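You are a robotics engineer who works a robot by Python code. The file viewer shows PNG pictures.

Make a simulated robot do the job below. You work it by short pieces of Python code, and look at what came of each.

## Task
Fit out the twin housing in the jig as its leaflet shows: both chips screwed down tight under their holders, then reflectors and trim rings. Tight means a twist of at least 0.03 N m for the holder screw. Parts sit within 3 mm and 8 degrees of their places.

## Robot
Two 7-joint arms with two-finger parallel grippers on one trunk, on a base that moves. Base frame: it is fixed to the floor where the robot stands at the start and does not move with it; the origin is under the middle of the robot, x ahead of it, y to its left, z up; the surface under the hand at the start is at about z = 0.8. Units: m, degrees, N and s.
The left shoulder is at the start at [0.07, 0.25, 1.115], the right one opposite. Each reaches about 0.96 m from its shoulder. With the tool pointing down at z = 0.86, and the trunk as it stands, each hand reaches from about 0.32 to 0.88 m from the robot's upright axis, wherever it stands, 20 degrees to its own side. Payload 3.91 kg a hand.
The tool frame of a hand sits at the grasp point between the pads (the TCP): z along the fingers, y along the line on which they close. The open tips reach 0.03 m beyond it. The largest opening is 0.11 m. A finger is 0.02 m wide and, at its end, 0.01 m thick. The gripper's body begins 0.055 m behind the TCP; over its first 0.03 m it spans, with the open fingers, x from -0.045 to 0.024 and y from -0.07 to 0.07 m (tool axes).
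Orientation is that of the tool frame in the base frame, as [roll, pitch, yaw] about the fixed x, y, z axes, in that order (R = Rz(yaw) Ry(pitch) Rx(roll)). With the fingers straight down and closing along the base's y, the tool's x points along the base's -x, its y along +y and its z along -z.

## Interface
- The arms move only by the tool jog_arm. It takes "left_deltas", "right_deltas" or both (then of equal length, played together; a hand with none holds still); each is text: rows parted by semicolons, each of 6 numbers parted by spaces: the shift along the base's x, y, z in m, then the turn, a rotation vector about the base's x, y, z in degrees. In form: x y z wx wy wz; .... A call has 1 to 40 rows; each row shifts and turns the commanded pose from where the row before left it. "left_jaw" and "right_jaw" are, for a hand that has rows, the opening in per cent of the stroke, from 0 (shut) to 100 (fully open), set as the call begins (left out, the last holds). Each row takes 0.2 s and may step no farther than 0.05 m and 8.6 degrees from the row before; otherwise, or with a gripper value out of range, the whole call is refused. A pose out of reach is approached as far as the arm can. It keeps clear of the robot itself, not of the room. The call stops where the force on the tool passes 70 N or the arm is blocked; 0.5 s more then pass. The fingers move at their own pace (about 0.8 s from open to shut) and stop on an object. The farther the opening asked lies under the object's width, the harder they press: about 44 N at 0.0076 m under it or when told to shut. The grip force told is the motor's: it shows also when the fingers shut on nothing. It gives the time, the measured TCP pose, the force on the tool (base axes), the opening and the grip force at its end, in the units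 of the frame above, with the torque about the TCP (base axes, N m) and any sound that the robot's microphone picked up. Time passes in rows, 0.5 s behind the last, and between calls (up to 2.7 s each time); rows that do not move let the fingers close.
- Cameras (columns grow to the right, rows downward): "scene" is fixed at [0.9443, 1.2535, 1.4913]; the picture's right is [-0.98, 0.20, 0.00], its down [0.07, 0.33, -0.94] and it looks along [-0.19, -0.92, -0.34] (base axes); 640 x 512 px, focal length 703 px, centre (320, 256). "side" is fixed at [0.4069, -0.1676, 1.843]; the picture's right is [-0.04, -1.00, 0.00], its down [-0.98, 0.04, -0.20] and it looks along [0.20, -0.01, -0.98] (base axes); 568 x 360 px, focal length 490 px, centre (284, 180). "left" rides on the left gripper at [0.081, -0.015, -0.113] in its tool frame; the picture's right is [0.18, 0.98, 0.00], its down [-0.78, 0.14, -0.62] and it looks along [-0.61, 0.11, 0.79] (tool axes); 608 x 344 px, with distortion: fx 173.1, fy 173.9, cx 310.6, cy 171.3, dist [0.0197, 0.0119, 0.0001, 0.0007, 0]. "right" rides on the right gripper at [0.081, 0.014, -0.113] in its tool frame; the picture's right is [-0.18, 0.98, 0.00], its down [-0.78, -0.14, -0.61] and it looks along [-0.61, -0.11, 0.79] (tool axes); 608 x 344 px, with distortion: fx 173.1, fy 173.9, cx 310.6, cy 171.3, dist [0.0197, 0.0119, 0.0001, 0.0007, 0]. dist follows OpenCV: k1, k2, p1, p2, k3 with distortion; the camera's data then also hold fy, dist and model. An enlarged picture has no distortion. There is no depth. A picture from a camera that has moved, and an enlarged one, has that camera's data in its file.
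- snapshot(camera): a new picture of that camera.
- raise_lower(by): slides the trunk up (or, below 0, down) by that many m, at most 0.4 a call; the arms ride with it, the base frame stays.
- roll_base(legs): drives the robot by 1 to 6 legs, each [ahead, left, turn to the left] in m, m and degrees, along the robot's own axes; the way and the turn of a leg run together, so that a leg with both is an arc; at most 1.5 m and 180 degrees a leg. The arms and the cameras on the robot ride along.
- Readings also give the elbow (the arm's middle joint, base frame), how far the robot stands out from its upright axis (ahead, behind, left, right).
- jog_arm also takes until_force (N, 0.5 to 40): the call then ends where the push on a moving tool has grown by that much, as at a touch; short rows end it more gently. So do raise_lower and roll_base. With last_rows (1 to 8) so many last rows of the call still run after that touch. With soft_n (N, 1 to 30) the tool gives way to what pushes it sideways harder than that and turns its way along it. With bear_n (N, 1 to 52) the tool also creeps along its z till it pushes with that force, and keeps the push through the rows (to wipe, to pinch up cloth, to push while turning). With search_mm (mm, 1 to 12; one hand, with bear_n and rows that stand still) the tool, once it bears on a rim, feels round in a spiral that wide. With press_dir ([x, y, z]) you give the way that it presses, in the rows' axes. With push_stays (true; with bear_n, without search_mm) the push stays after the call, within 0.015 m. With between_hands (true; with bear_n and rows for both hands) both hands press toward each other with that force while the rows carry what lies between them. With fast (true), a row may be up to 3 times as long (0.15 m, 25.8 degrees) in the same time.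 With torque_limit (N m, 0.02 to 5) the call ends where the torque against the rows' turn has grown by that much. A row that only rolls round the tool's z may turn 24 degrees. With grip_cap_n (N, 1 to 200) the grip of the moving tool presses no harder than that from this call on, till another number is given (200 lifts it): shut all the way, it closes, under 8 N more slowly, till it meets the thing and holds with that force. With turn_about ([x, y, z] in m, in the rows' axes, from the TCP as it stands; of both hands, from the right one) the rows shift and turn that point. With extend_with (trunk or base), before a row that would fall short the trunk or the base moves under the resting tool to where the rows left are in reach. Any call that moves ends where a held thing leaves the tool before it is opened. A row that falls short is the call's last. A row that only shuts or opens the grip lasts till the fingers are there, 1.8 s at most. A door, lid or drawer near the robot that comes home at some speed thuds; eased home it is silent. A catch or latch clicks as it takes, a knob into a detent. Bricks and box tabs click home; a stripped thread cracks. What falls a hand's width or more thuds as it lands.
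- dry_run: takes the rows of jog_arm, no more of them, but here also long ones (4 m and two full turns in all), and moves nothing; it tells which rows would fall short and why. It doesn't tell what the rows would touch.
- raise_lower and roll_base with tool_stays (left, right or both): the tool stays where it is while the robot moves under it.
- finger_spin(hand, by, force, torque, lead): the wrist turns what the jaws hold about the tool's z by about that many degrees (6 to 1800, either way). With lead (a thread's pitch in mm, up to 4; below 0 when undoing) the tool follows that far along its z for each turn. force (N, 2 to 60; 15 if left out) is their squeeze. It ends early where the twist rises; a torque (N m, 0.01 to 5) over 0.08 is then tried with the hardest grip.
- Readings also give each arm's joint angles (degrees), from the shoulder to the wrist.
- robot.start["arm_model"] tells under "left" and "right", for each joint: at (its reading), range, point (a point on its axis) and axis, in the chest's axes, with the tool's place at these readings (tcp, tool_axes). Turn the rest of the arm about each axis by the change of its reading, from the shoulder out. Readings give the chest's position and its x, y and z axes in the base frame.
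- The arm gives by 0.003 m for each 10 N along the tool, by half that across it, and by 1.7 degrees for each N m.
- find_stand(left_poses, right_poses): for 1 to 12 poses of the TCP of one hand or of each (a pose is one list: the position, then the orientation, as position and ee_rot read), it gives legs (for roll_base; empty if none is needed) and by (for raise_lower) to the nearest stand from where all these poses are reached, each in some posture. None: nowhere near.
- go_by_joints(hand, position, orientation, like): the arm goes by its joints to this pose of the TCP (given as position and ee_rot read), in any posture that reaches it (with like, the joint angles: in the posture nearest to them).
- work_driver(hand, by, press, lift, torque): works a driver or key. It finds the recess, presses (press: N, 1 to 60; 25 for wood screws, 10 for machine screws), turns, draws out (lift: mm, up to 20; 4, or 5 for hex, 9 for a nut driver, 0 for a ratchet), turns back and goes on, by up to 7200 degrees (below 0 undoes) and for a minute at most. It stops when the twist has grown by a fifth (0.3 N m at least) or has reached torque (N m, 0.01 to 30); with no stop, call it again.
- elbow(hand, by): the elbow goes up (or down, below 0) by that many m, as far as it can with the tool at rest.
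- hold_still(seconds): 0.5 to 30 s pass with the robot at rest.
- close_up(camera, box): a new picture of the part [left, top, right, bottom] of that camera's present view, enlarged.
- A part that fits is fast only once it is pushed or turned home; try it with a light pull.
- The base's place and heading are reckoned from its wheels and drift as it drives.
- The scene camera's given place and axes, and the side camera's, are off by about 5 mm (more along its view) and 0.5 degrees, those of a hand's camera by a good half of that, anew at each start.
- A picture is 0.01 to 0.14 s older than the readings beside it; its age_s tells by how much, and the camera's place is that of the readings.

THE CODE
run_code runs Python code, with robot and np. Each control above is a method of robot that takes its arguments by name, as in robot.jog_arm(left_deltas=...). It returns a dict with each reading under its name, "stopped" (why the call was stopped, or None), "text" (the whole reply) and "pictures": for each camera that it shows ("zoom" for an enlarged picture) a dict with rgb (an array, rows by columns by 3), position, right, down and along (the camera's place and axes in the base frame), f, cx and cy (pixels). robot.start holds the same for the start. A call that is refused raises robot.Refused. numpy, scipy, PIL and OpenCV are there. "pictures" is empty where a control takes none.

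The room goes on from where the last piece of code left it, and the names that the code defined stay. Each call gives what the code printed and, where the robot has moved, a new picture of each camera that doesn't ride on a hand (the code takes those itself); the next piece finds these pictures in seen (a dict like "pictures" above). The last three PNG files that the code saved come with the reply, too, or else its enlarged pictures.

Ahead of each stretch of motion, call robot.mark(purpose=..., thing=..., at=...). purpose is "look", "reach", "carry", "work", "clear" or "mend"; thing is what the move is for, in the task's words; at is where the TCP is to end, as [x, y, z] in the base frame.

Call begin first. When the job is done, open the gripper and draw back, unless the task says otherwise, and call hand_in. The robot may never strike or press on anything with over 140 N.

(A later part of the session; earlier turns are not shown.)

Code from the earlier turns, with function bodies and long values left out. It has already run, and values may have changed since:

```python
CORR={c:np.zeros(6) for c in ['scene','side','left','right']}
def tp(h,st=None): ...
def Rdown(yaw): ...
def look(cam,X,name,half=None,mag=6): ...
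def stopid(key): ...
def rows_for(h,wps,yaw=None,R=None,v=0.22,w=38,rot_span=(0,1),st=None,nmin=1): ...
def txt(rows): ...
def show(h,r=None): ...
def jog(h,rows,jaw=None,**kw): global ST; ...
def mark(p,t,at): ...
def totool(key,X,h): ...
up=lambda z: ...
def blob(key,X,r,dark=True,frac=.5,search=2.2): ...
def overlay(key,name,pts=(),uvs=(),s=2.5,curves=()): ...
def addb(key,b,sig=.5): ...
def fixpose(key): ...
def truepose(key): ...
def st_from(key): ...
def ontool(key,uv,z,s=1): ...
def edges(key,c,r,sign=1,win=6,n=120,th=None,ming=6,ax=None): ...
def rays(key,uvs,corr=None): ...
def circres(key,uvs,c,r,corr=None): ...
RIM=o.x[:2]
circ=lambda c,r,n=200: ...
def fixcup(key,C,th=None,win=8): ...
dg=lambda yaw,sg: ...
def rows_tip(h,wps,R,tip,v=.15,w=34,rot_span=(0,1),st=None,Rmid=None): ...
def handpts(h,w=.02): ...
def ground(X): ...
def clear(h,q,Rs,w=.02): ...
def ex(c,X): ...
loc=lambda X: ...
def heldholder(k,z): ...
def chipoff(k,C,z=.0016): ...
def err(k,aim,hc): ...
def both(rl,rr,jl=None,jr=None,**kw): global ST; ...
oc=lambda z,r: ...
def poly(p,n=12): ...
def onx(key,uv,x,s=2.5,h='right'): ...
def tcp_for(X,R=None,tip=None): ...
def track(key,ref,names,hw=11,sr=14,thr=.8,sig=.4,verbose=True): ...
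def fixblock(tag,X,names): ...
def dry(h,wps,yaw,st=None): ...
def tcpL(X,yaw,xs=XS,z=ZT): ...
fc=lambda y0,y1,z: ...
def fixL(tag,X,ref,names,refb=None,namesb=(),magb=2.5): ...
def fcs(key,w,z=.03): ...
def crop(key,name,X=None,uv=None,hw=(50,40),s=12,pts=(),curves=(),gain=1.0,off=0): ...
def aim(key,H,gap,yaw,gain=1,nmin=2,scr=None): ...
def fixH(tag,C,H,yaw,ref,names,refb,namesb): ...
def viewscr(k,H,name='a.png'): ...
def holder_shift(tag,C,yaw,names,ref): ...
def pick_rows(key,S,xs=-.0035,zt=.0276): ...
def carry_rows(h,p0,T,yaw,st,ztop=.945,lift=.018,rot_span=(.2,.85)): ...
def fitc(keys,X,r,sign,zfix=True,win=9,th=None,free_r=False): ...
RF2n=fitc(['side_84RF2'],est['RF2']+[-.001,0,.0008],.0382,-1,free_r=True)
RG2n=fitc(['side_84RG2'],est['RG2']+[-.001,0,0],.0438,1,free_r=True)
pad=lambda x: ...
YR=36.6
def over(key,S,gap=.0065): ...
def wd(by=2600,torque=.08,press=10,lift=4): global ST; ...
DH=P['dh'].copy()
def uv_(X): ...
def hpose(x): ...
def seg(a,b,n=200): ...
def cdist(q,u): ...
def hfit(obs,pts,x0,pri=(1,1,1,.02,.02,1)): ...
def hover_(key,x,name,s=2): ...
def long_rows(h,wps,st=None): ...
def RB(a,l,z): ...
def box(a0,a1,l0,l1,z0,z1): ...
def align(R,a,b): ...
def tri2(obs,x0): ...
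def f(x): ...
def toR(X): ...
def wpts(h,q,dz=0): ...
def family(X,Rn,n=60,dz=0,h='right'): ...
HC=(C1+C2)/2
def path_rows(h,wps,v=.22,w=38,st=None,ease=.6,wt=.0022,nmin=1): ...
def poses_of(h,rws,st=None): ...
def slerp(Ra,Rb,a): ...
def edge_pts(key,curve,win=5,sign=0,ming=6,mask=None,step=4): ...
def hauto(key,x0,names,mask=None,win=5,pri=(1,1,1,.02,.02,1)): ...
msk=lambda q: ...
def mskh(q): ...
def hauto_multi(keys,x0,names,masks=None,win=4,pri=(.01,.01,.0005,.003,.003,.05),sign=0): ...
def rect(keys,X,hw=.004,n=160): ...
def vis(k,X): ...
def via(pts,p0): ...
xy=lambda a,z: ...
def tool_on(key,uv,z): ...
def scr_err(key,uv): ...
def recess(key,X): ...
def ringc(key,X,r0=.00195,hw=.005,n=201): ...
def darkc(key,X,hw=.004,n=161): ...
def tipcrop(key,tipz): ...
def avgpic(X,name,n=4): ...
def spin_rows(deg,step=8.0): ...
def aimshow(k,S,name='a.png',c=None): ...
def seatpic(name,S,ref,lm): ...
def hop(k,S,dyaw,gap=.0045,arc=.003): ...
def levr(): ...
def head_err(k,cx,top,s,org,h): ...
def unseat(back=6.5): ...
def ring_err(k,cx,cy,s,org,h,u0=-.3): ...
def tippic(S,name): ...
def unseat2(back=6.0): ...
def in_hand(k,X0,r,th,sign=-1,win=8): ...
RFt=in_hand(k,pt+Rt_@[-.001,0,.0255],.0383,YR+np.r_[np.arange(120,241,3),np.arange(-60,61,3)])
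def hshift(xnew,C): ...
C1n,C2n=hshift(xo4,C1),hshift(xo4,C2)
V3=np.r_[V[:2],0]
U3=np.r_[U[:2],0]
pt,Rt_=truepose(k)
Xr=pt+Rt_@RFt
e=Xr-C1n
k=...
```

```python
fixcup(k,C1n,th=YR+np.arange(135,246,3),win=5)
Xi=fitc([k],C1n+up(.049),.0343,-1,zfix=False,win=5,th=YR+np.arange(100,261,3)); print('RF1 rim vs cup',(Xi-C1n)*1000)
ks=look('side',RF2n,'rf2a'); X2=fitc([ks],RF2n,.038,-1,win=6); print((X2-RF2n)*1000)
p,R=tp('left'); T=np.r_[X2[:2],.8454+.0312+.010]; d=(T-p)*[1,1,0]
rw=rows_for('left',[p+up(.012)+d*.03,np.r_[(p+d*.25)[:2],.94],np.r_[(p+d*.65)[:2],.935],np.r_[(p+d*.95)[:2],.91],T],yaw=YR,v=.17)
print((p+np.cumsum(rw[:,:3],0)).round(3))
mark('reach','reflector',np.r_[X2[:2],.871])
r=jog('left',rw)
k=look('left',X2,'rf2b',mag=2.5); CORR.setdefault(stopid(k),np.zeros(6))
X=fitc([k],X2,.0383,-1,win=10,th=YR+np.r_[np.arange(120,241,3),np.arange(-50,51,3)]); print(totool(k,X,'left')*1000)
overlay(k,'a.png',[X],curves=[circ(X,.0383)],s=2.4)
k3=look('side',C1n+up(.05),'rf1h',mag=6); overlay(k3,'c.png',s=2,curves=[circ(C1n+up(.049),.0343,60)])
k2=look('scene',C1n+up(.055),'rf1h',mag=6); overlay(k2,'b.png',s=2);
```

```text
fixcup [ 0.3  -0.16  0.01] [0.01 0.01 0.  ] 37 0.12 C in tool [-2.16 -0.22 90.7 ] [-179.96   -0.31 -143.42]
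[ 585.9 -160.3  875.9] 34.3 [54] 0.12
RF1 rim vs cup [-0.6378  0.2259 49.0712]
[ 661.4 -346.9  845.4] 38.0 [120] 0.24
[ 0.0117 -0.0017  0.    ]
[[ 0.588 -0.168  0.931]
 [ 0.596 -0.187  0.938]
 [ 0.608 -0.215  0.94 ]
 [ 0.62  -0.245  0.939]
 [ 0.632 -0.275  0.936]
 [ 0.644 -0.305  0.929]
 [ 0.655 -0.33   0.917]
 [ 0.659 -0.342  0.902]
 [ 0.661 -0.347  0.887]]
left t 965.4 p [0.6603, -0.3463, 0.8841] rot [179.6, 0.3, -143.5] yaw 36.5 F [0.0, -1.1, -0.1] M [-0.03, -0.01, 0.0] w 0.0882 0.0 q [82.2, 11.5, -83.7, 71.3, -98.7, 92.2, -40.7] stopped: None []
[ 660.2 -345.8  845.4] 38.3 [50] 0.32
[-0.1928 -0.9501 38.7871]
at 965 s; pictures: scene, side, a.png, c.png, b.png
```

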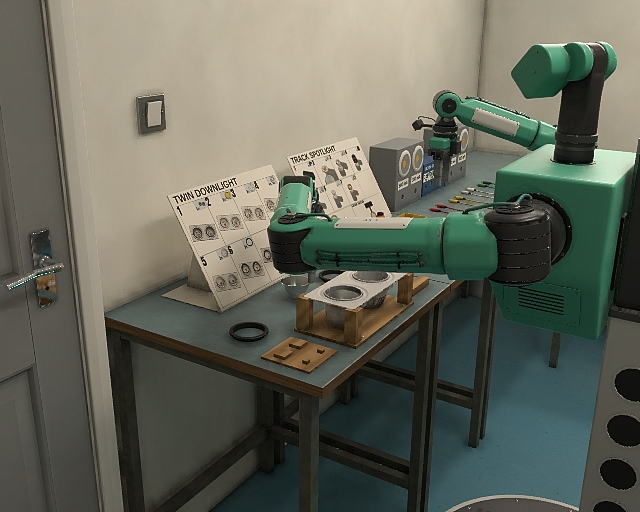

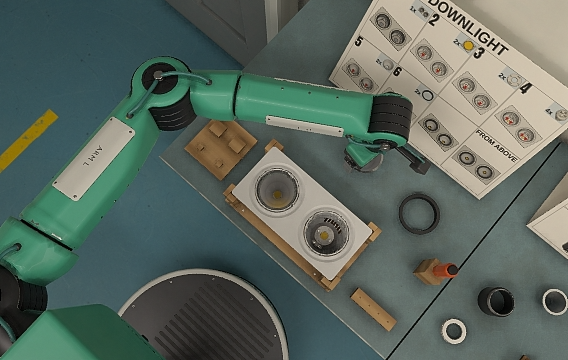

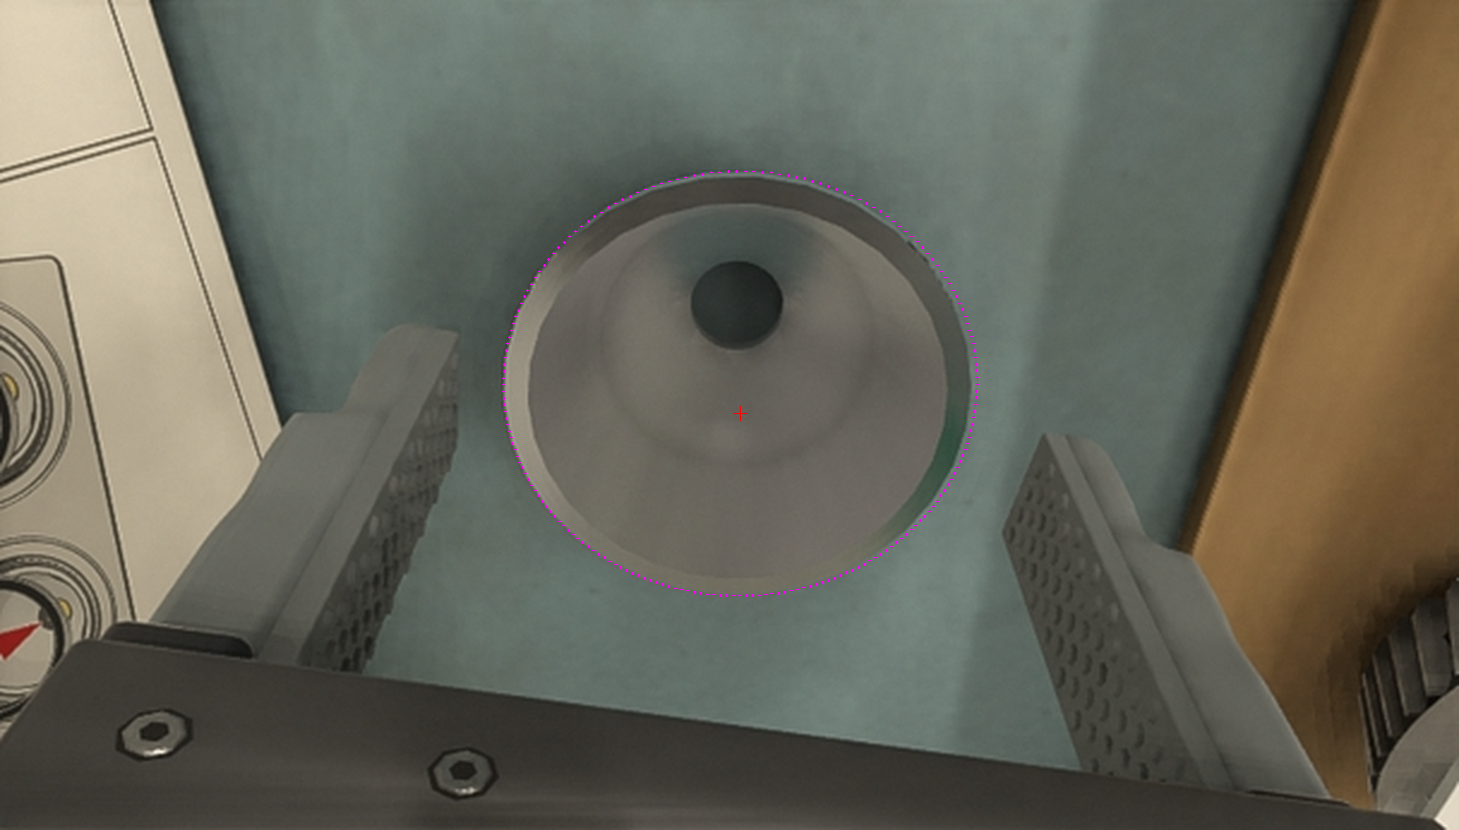

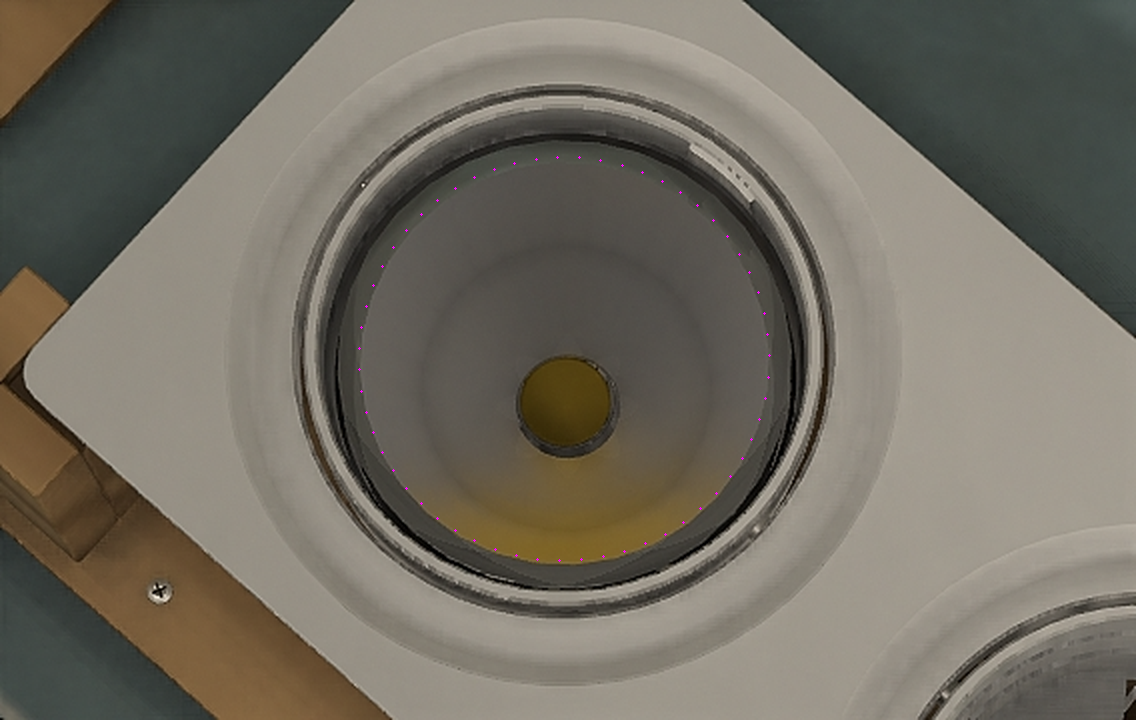

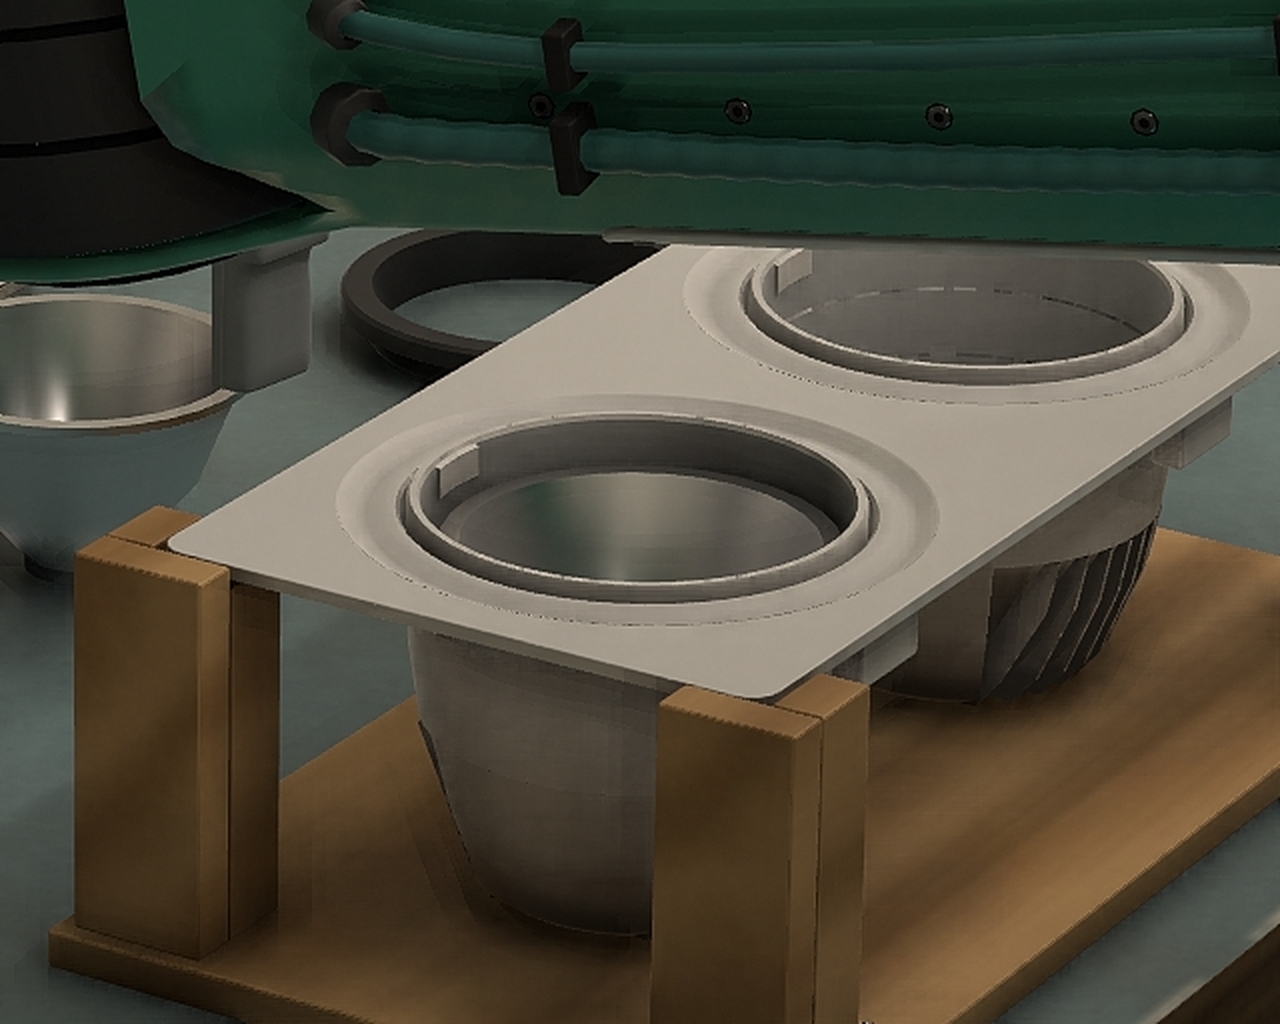

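```python
tA=in_hand(k,X,.0343,YR+np.arange(100,261,3),sign=-1,win=6)
tB=in_hand('left_rf1c',truepose('left_rf1c')[0]+truepose('left_rf1c')[1]@RFt,.0343,YR+np.arange(100,261,3),sign=-1,win=6)
ks2=look('scene',X2+up(.01),'rf2b',mag=6); overlay(ks2,'b.png',s=2,curves=[circ(X2,.038,80)]+fcs(k,.0441,.0302))
pt,Rt_=truepose(k); overlay(k,'a.png',curves=[circ(pt+Rt_@tA,.0343),circ(pt+Rt_@tA,.038)],s=2.4);
```

```text
[ 661.2 -345.4  844. ] 34.3 [46] 0.11
in hand [-1.21 -1.23 40.19]
[ 930.7 -256.6  865.7] 34.3 [48] 0.14
in hand [-2.03  0.17 24.87]
at 965 s; pictures: b.png, a.png
```

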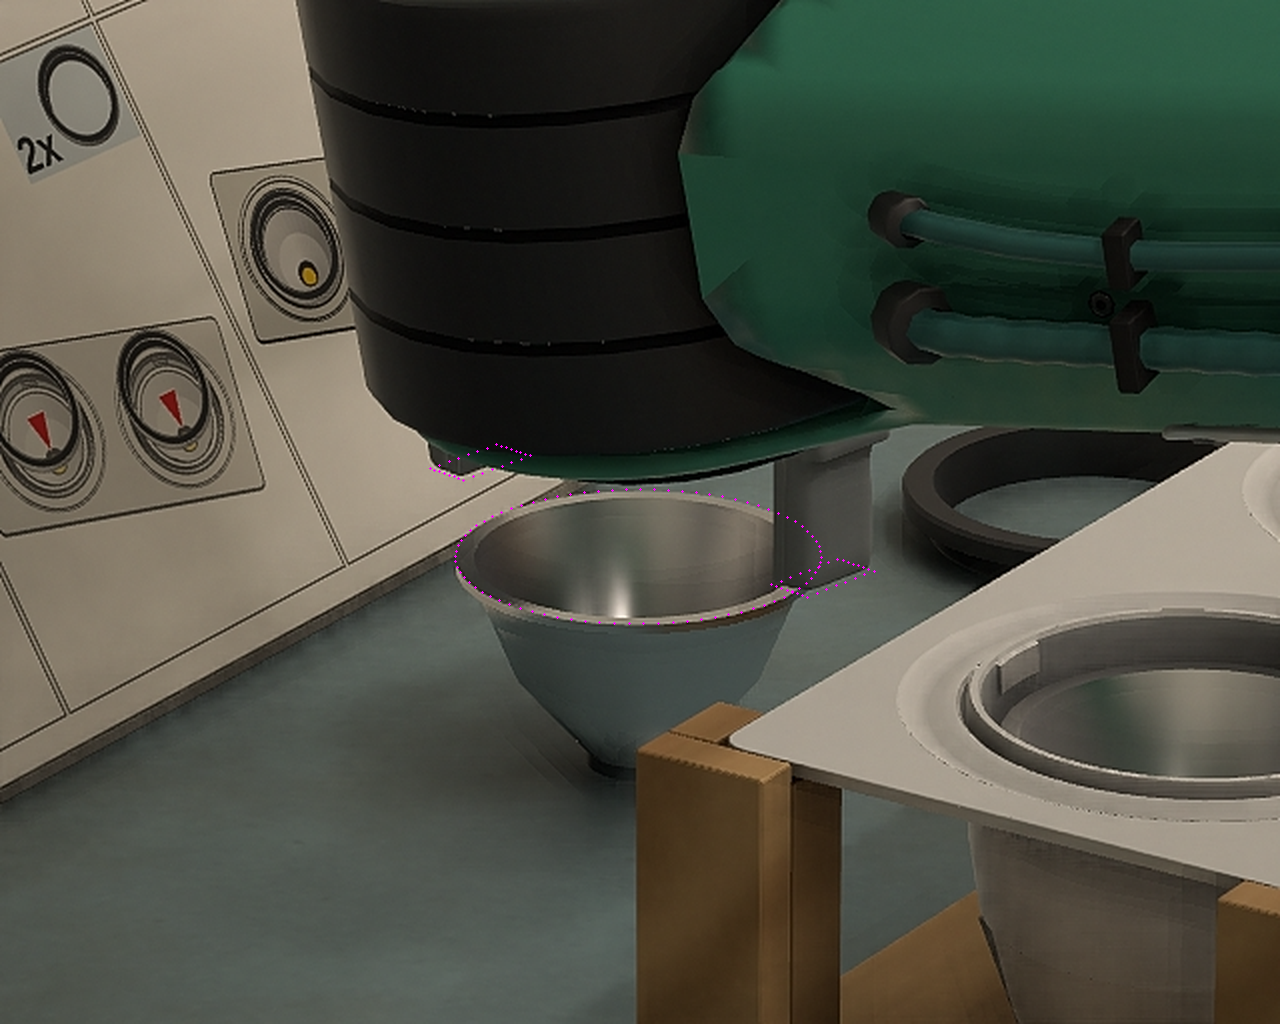

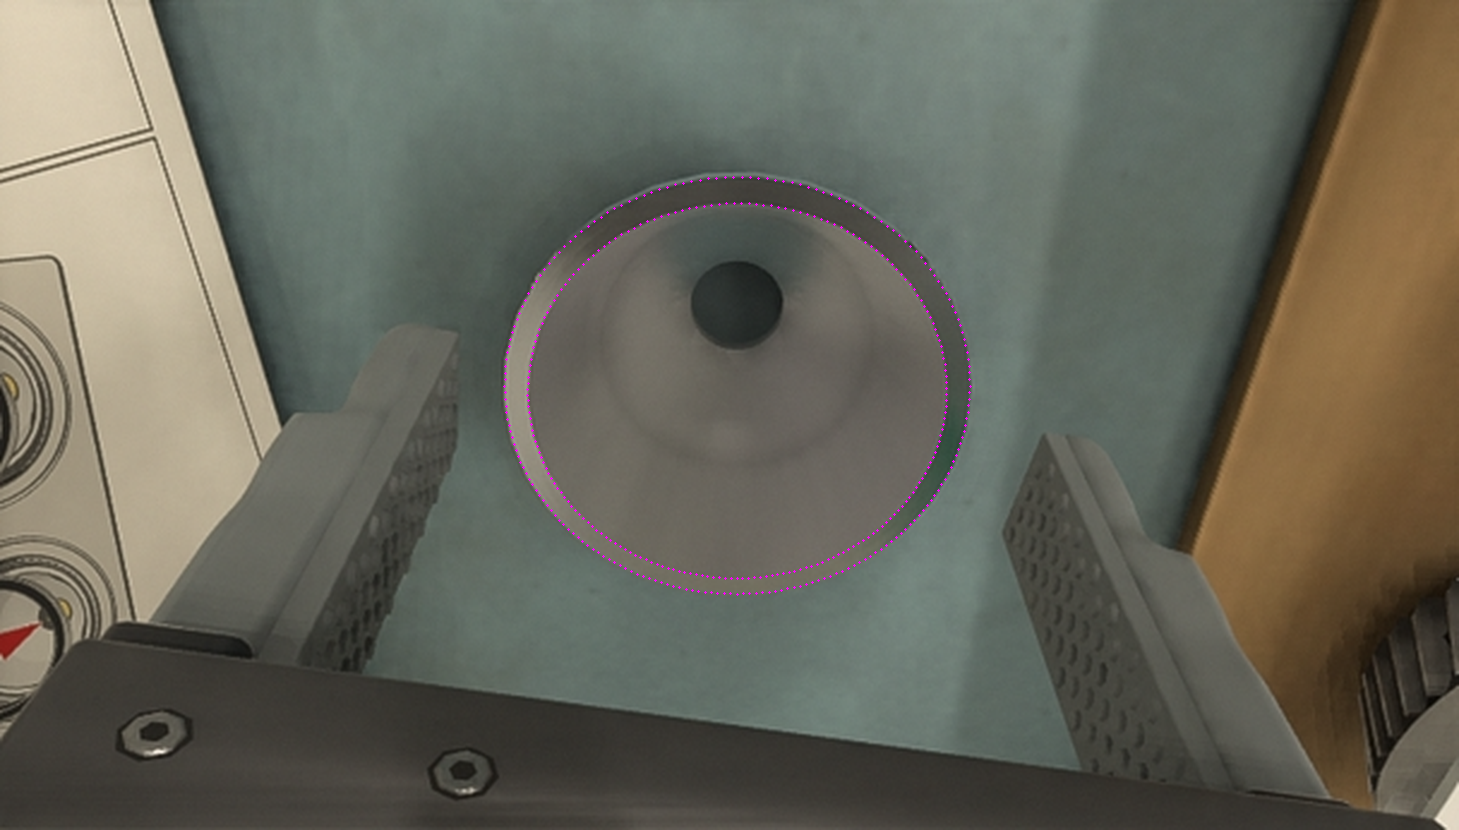

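```python
d=Rt_@(tA-[-.0005,.0002,.0250]); p,R=tp('left')
r=jog('left',np.array([np.r_[d*f_,0,0,0] for f_ in (.2,.35,.3,.15)]))
k=look('left',X2,'rf2c',mag=2.5); pt,Rt_=truepose(k); tA=in_hand(k,pt+Rt_@[-.0005,.0002,.025],.0343,YR+np.arange(100,261,3),sign=-1,win=6)
if abs(tA[1]-.0002)<.0012 and .0228<tA[2]<.0265:
    r=jog('left',np.zeros((1,6)),jaw=0,grip_cap_n=12)
    k=look('left',X2,'rf2d',mag=2.5); pt,Rt_=truepose(k); RFt=in_hand(k,pt+Rt_@tA,.0343,YR+np.arange(100,261,3),sign=-1,win=6)
overlay(k,'a.png',curves=[circ(pt+Rt_@tA,.0343)],s=2.4);
```

```text
left t 966.4 p [0.6616, -0.3461, 0.8699] rot [179.8, 0.1, -143.4] yaw 36.6 F [-0.8, -0.1, -0.3] M [0.02, -0.01, -0.03] w 0.0882 0.1 q [81.2, 11.4, -84.3, 70.7, -99.5, 91.0, -41.2] stopped: None []
[ 662.1 -345.9  845.5] 34.3 [48] 0.13
in hand [-0.59  0.25 25.44]
left t 967.8 p [0.6616, -0.3461, 0.8698] rot [179.9, 0.4, -143.3] yaw 36.7 F [0.5, 0.3, 0.1] M [-0.01, 0.02, -0.01] w 0.0741 10.3 q [81.3, 11.4, -84.5, 70.9, -99.7, 90.9, -41.0] stopped: None []
[ 661.6 -346.8  844.2] 34.3 [54] 0.12
in hand [-0.48  0.3  25.33]
at 968 s; pictures: scene, side, a.png
```

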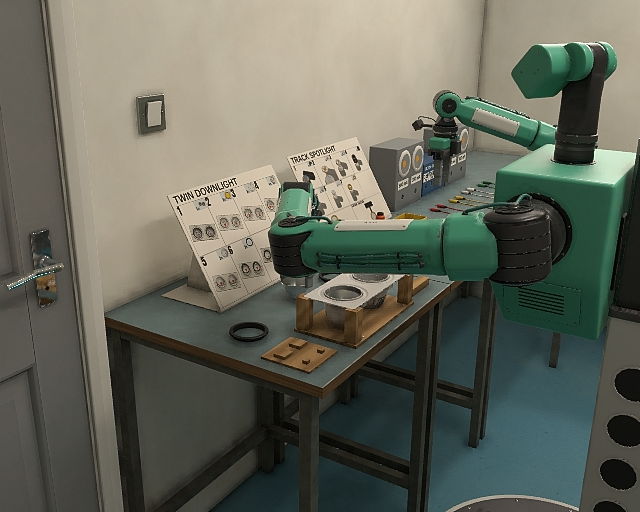

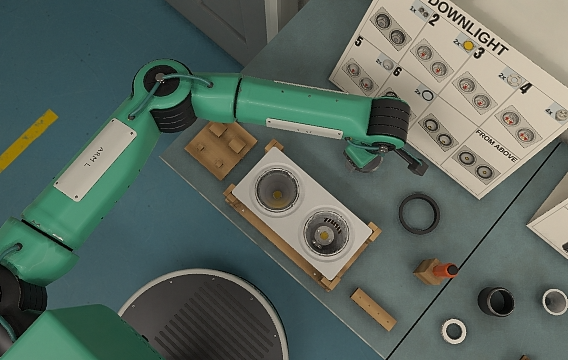

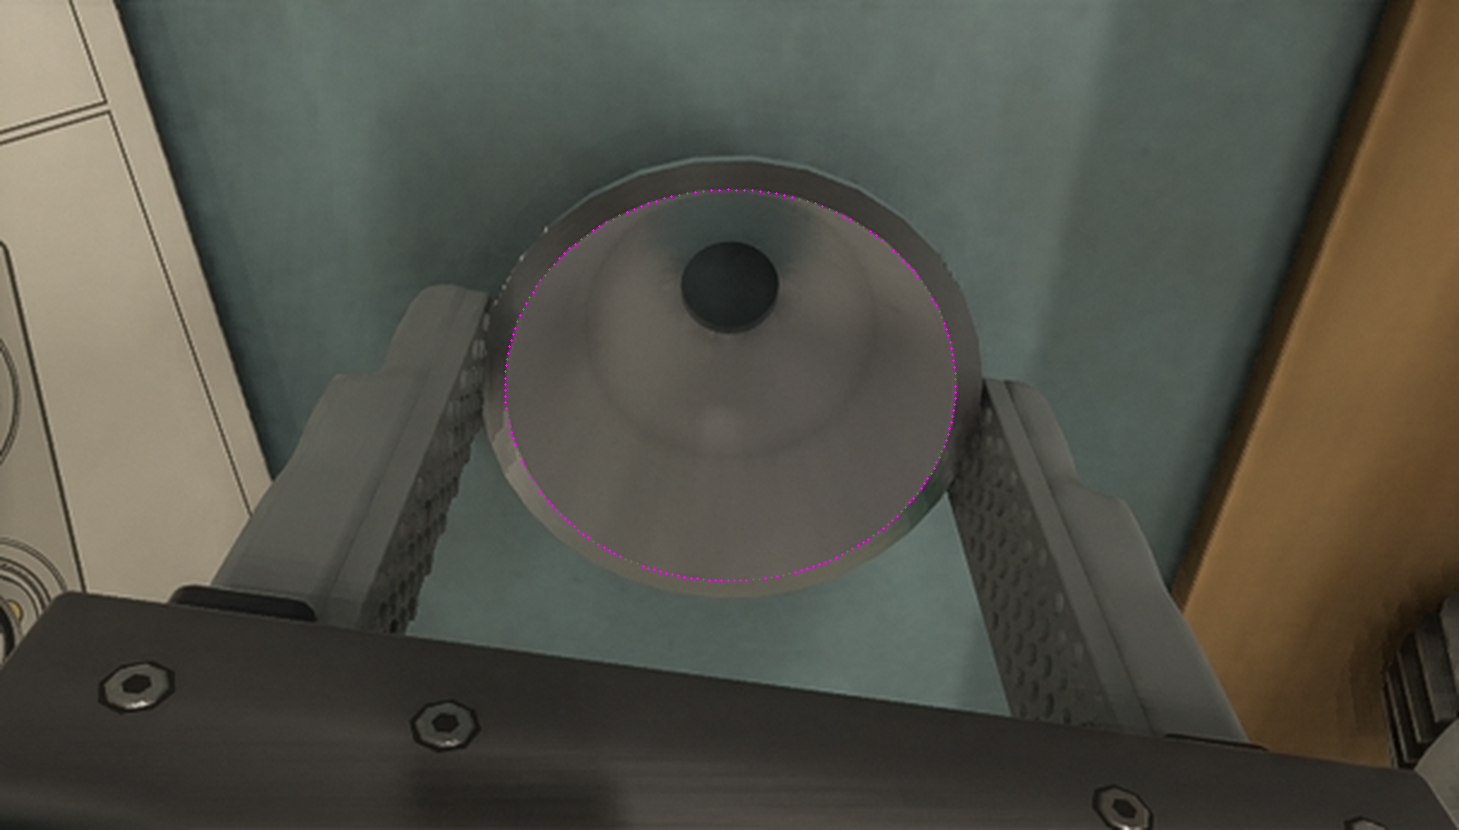

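```python
p,R=tp('left'); Rl=Rdown(YR)
T=np.r_[(C2n-V3*.0002-Rl@RFt)[:2],.8857+.0312+.007]; d=(T-p)*[1,1,0]
rw=rows_for('left',[p+up(.02),np.r_[(p+d*.05)[:2],.93],np.r_[(p+d*.25)[:2],.968],np.r_[(p+d*.55)[:2],.979],np.r_[(p+d*.88)[:2],.976],np.r_[T[:2],.952],T],R=Rl,v=.14)
print((p+np.cumsum(rw[:,:3],0)).round(3)); dd=robot.dry_run(left_deltas=txt(rw))['text']; print(dd)
if dd.startswith('every'):
    mark('carry','reflector',T-up(.007))
    r=jog('left',rw)
    k=look('left',C2n+up(.06),'rf2e',mag=2.3); fixcup(k,C2n,th=YR+np.arange(130,251,3),win=7); pt,Rt_=truepose(k)
    RFt2=in_hand(k,pt+Rt_@RFt,.0343,YR+np.arange(100,261,3),sign=-1,win=5)
    Xr=pt+Rt_@RFt; e=Xr-C2n; print('tcp',pt,'rim-cup U,V',e@U3*1000,e@V3*1000,'rim z',Xr[2])
    overlay(k,'a.png',curves=[circ(C2n+up(RIM[0]),RIM[1]),circ(Xr,.0343,60)],s=2.4)
```

```text
[[ 0.662 -0.346  0.881]
 [ 0.661 -0.346  0.897]
 [ 0.658 -0.344  0.916]
 [ 0.651 -0.34   0.936]
 [ 0.636 -0.332  0.957]
 [ 0.616 -0.321  0.97 ]
 [ 0.593 -0.308  0.977]
 [ 0.569 -0.294  0.979]
 [ 0.544 -0.281  0.978]
 [ 0.523 -0.269  0.977]
 [ 0.505 -0.259  0.969]
 [ 0.497 -0.254  0.951]
 [ 0.497 -0.254  0.936]
 [ 0.497 -0.254  0.924]]
every row is in reach
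left t 971.6 p [0.4984, -0.2559, 0.9225] rot [180.0, 0.0, -143.4] yaw 36.6 F [0.1, -0.4, -0.7] M [0.01, -0.04, -0.02] w 0.0741 10.2 q [83.0, 13.8, -83.0, 103.5, -95.6, 96.6, -11.1] stopped: None []
fixcup [-0.52 -0.34  0.03] [ 0.01 -0.02 -0.  ] 41 0.11 C in tool [-0.33  1.3  97.16] [-179.98   -0.12 -143.46]
[ 498.3 -254.5  898.9] 34.3 [54] 0.09
in hand [-0.46  0.31 25.07]
tcp [ 0.4981 -0.255   0.924 ] rim-cup U,V 0.12408218290717273 1.0126132315533376 rim z 0.8986390383629199
at 972 s; pictures: scene, side, a.png
```

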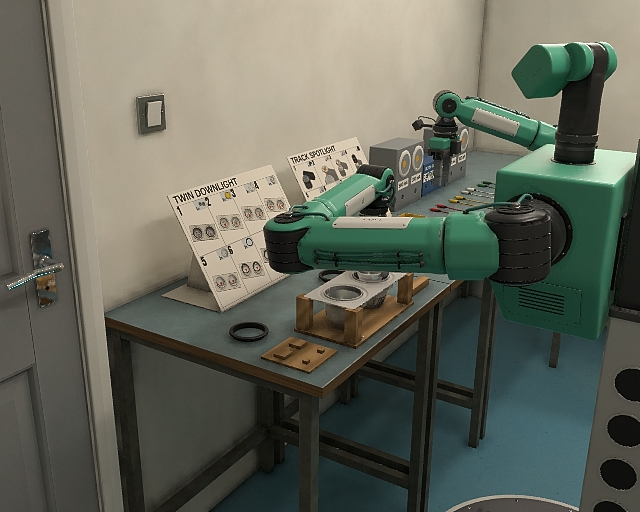

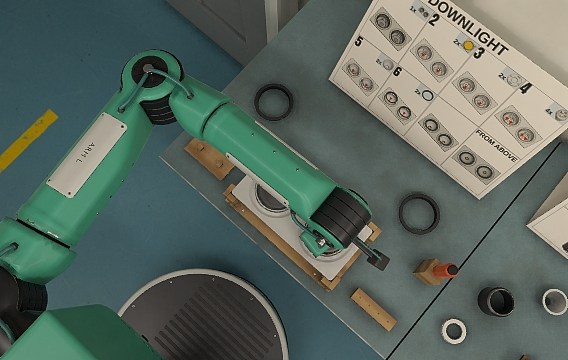

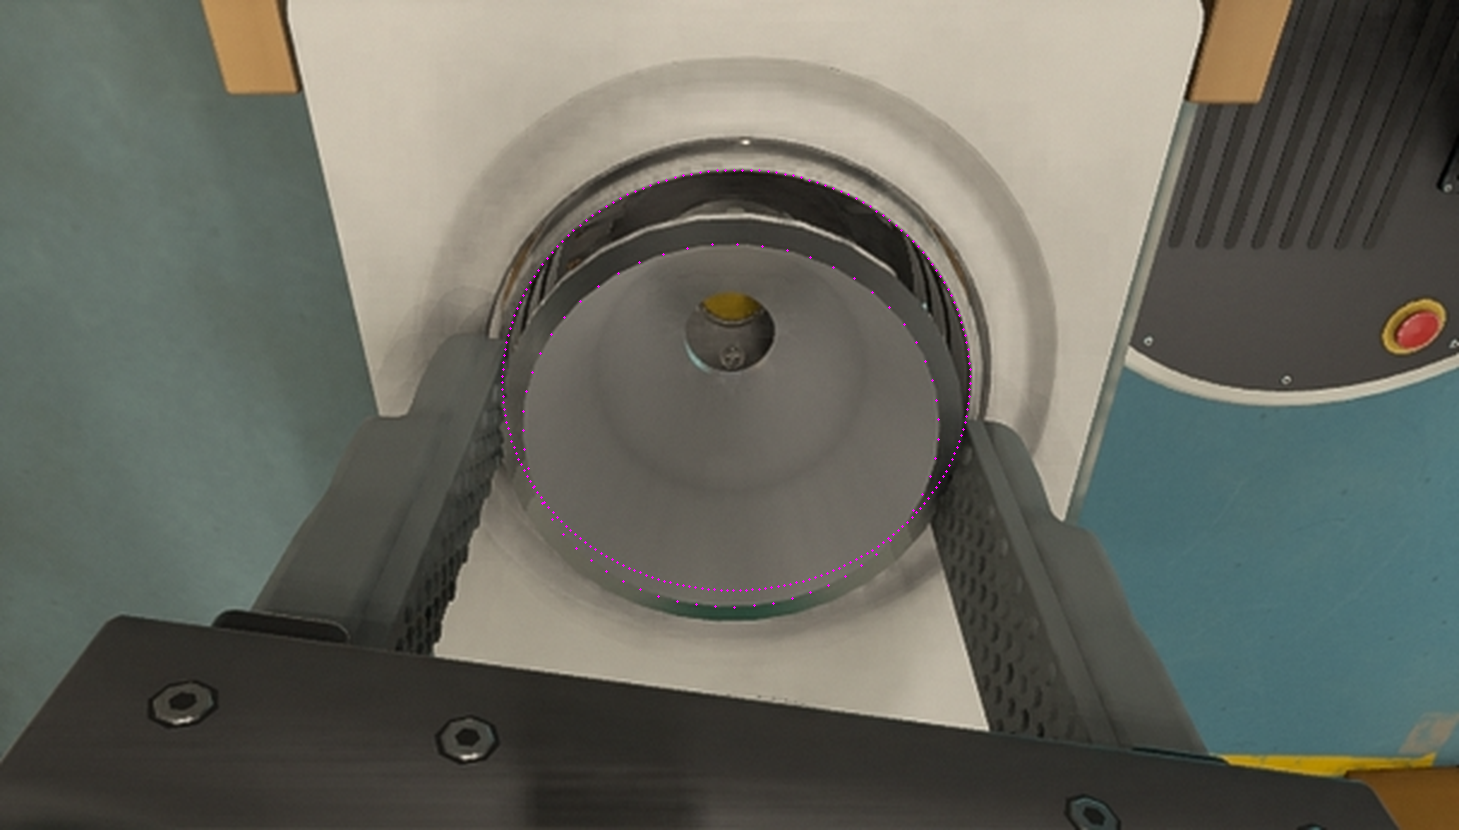

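```python
d=-V3*.0014-U3*.0001
rws=np.array([np.r_[d/2+up(-.002),0,0,0]]*2+[[0,0,-.0015,0,0,0],[0,0,-.001,0,0,0]])
r=jog('left',rws,until_force=2.5)
k=look('left',C2n+up(.055),'rf2f',mag=2.3); fixcup(k,C2n,th=YR+np.arange(135,246,3),win=5); pt,Rt_=truepose(k); Xr=pt+Rt_@RFt; e=Xr-C2n; print('tcp',pt,'rim-cup U,V',e@U3*1000,e@V3*1000,'rim z',Xr[2])
if abs(e@U3)<.001 and -.0014<e@V3<.0003:
    mark('clear','reflector',pt+up(.02))
    r=jog('left',np.zeros((2,6)),jaw=.100)
    k=look('left',C2n+up(.055),'rf2g',mag=2.3); fixcup(k,C2n,th=YR+np.arange(135,246,3),win=5)
    Xi=fitc([k],C2n+up(.049),.0343,-1,zfix=False,win=5,th=YR+np.arange(100,261,3)); print('RF2 rim vs cup',(Xi-C2n)*1000)
overlay(k,'a.png',s=2.4)
k2=look('scene',C2n+up(.06),'rf2g',mag=6); overlay(k2,'b.png',s=2);
```

```text
left t 972.8 p [0.4961, -0.255, 0.9183] rot [180.0, 0.0, -143.4] yaw 36.6 F [-0.4, 0.8, 0.1] M [0.01, -0.01, 0.03] w 0.0741 10.4 q [82.6, 13.8, -83.4, 103.6, -96.1, 96.1, -11.0] stopped: None []
fixcup [-0.44 -0.83 -0.05] [ 0.02 -0.01 -0.  ] 37 0.08 C in tool [-1.15  0.02 90.76] [-179.99   -0.1  -143.43]
tcp [ 0.4967 -0.2545  0.9176] rim-cup U,V -0.5006655777613931 -0.3901977614565211 rim z 0.8922370691596189
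left t 973.6 p [0.4965, -0.2554, 0.9185] rot [179.9, 0.0, -143.4] yaw 36.6 F [-0.7, 1.0, 0.0] M [0.0, 0.01, -0.02] w 0.1 0.0 q [82.6, 13.8, -83.4, 103.5, -96.1, 96.2, -11.1] stopped: None []
fixcup [-1.16 -0.95 -0.41] [ 0.02 -0.02 -0.  ] 37 0.1 C in tool [-0.92  0.46 90.47] [ 179.9     0.02 -143.28]
[ 497.5 -253.9  874.7] 34.3 [54] 0.11
RF2 rim vs cup [ 0.0449 -0.0088 47.8815]
at 974 s; pictures: scene, side, a.png, b.png
```

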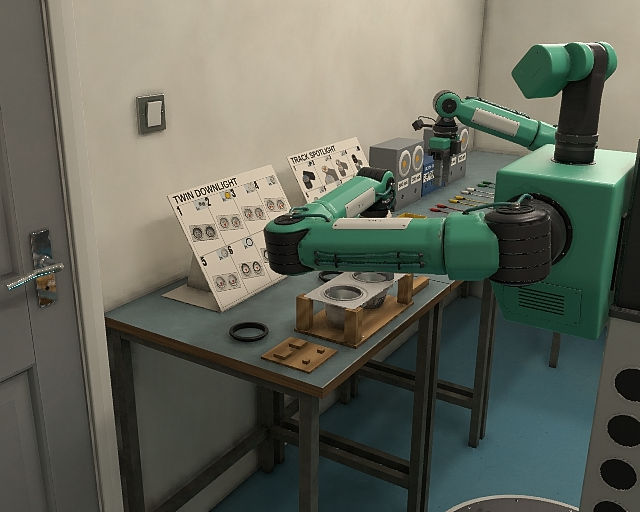

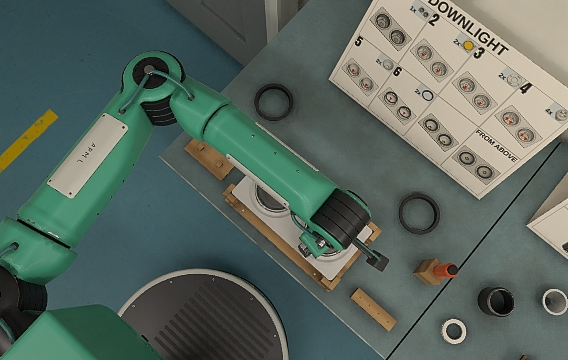

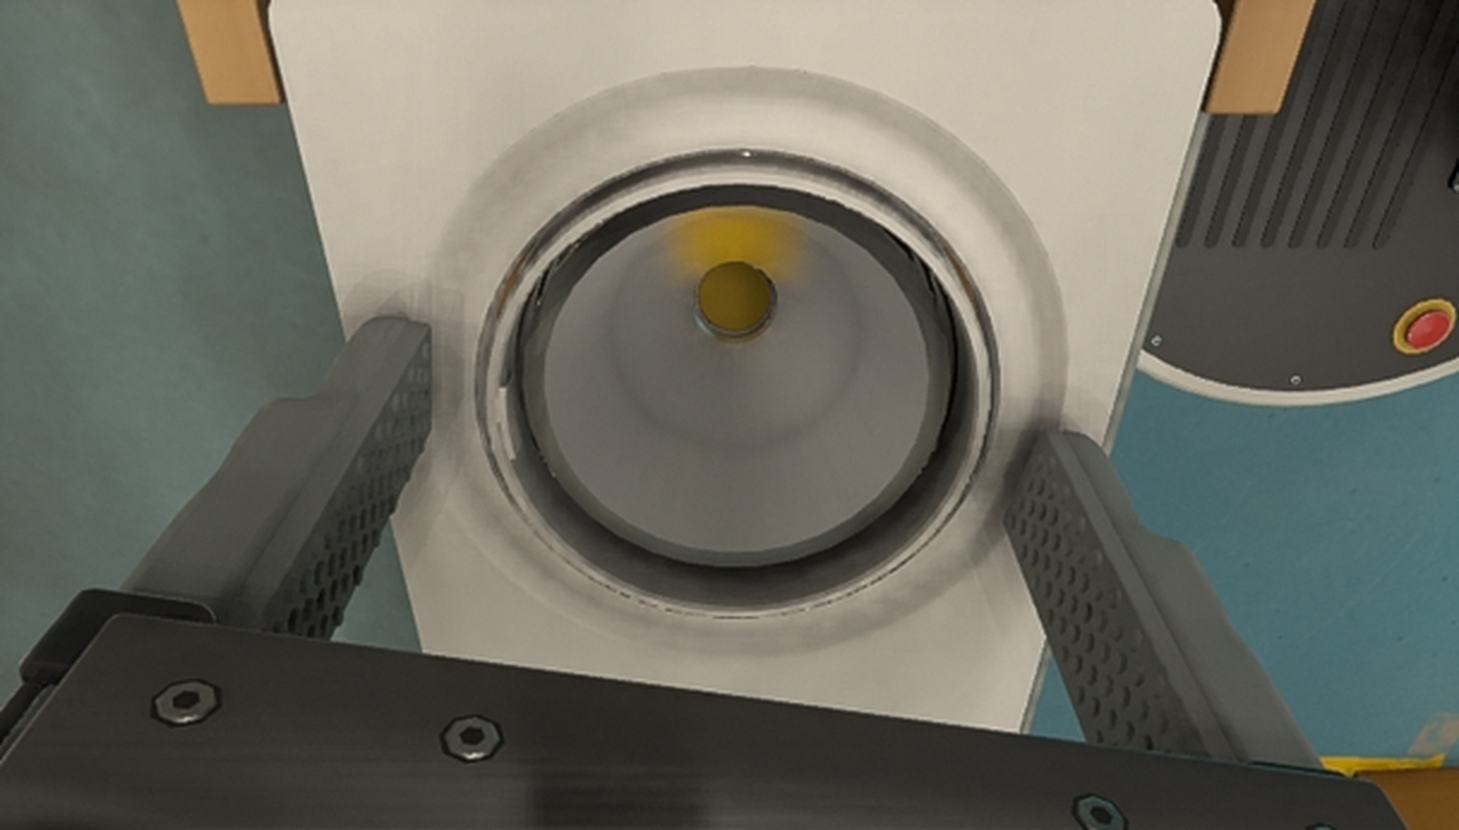

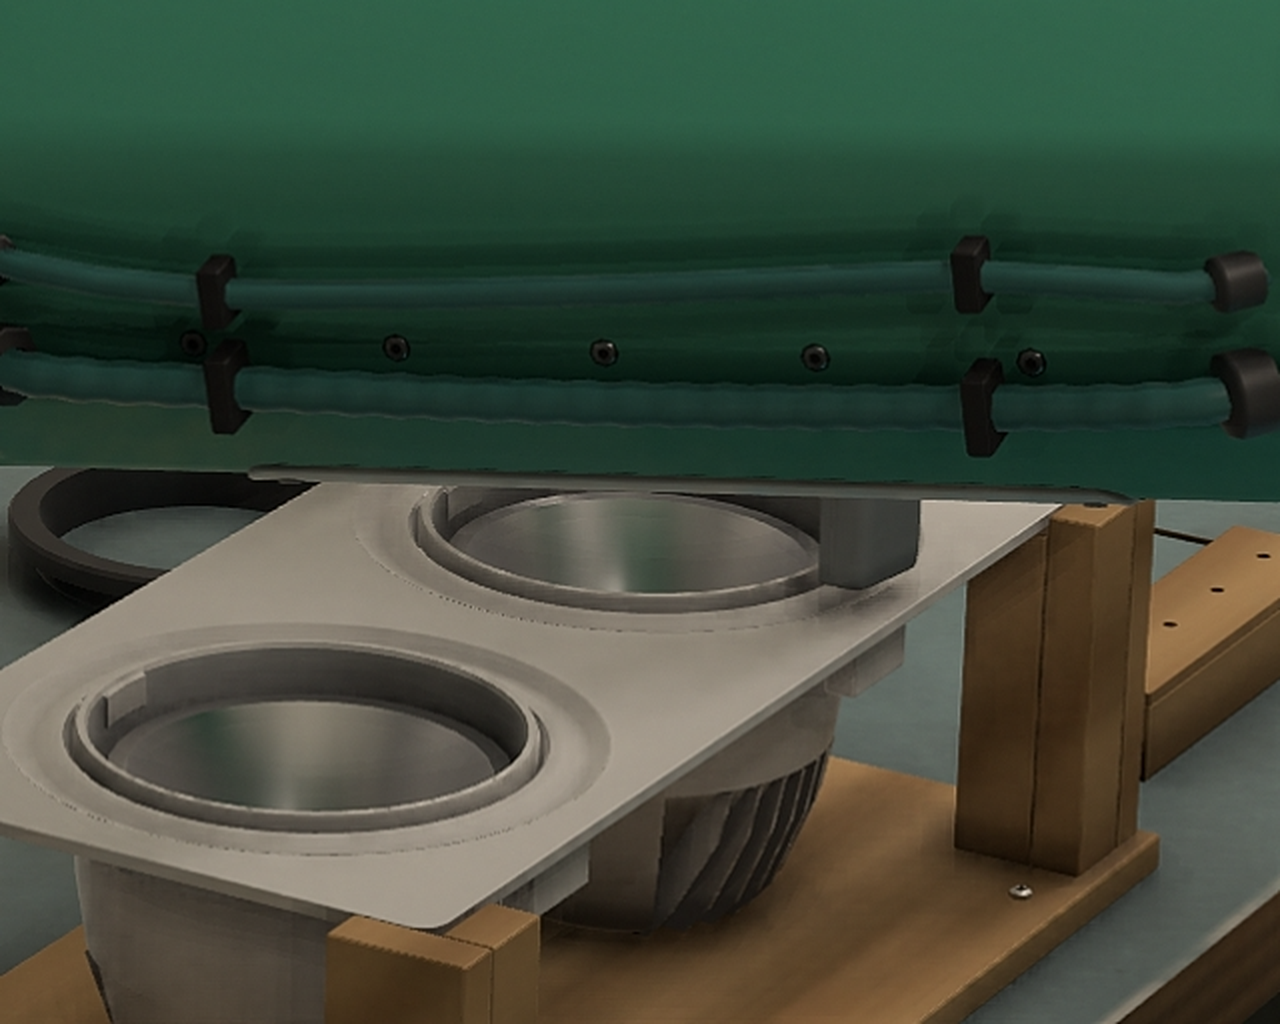

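```python
ks=look('side',RG2n,'rg2a'); X2=fitc([ks],RG2n,.0438,1,win=6); print((X2-RG2n)*1000); overlay(ks,'c.png',s=2,curves=[circ(X2,.0438,60)])
def hand_cloud(w=.1):
    g=lambda a,b,n=7: np.linspace(a,b,n)
    B=[(g(-.045,.026),g(-.078,.078,15),g(-.115,-.055)),(g(.06,.105),g(-.038,.008),g(-.138,-.09)),(g(-.045,.045),g(-.045,.045),g(-.24,-.115)),(g(-.011,.011,3),np.r_[g(-w/2-.014,-w/2,3),g(w/2,w/2+.014,3)],g(-.055,.031))]
    return np.concatenate([np.stack(np.meshgrid(*b),-1).reshape(-1,3) for b in B])
HCL=hand_cloud()
def drv_clear(X,Rn):
    W=X+HCL@Rn.T; dz=np.clip(W[:,2]-.976,0,None); rr=np.where(W[:,2]<.887,.0255,.0125); dh=np.clip(np.linalg.norm(W[:,:2]-DH[:2],axis=1)-rr,0,None); return np.hypot(dh,dz).min()
def jig_clear(X,Rn):
    W=X+HCL@Rn.T; q=W-np.r_[HC[:2],0]; a=np.clip(np.abs(q@U3)-.143,0,None); b=np.clip(np.abs(q@V3)-.077,0,None); c=np.clip(W[:,2]-.886,0,None); return np.sqrt(a*a+b*b+c*c).min()
for y in (36.6,45,52,60,66): print(y,drv_clear(np.r_[X2[:2],.837],Rdown(y)).round(3),jig_clear(np.r_[X2[:2],.837],Rdown(y)).round(3))
YG=50; p,R=tp('left'); T=np.r_[X2[:2],.8107+.0312+.012]; d=(T-p)*[1,1,0]
rw=rows_for('left',[p+up(.012)+d*.04,np.r_[(p+d*.3)[:2],.94],np.r_[(p+d*.7)[:2],.935],np.r_[(p+d*.97)[:2],.905],T],yaw=YG,v=.16,rot_span=(0,.7))
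for X_,R_ in poses_of('left',rw): print(X_.round(3),drv_clear(X_,R_).round(3),jig_clear(X_,R_).round(3))
print(robot.dry_run(left_deltas=txt(rw))['text'])
```

```text
[ 538.4 -458.7  810.7] 43.8 [110] 0.32
[0.0266 0.0309 0.    ]
36.6 0.047 0.022
45 0.045 0.018
52 0.041 0.014
60 0.032 0.018
66 0.028 0.026
[ 0.498 -0.262  0.929] 0.104 0.012
[ 0.501 -0.276  0.935] 0.095 0.018
[ 0.505 -0.298  0.939] 0.081 0.022
[ 0.511 -0.324  0.94 ] 0.069 0.023
[ 0.516 -0.352  0.939] 0.061 0.022
[ 0.522 -0.38   0.937] 0.053 0.02
[ 0.528 -0.408  0.933] 0.054 0.016
[ 0.534 -0.437  0.921] 0.056 0.024
[ 0.537 -0.453  0.905] 0.046 0.039
[ 0.538 -0.456  0.887] 0.044 0.043
[ 0.538 -0.458  0.868] 0.043 0.039
[ 0.538 -0.459  0.854] 0.043 0.026
every row is in reach
at 974 s; pictures: scene, side, c.png
```

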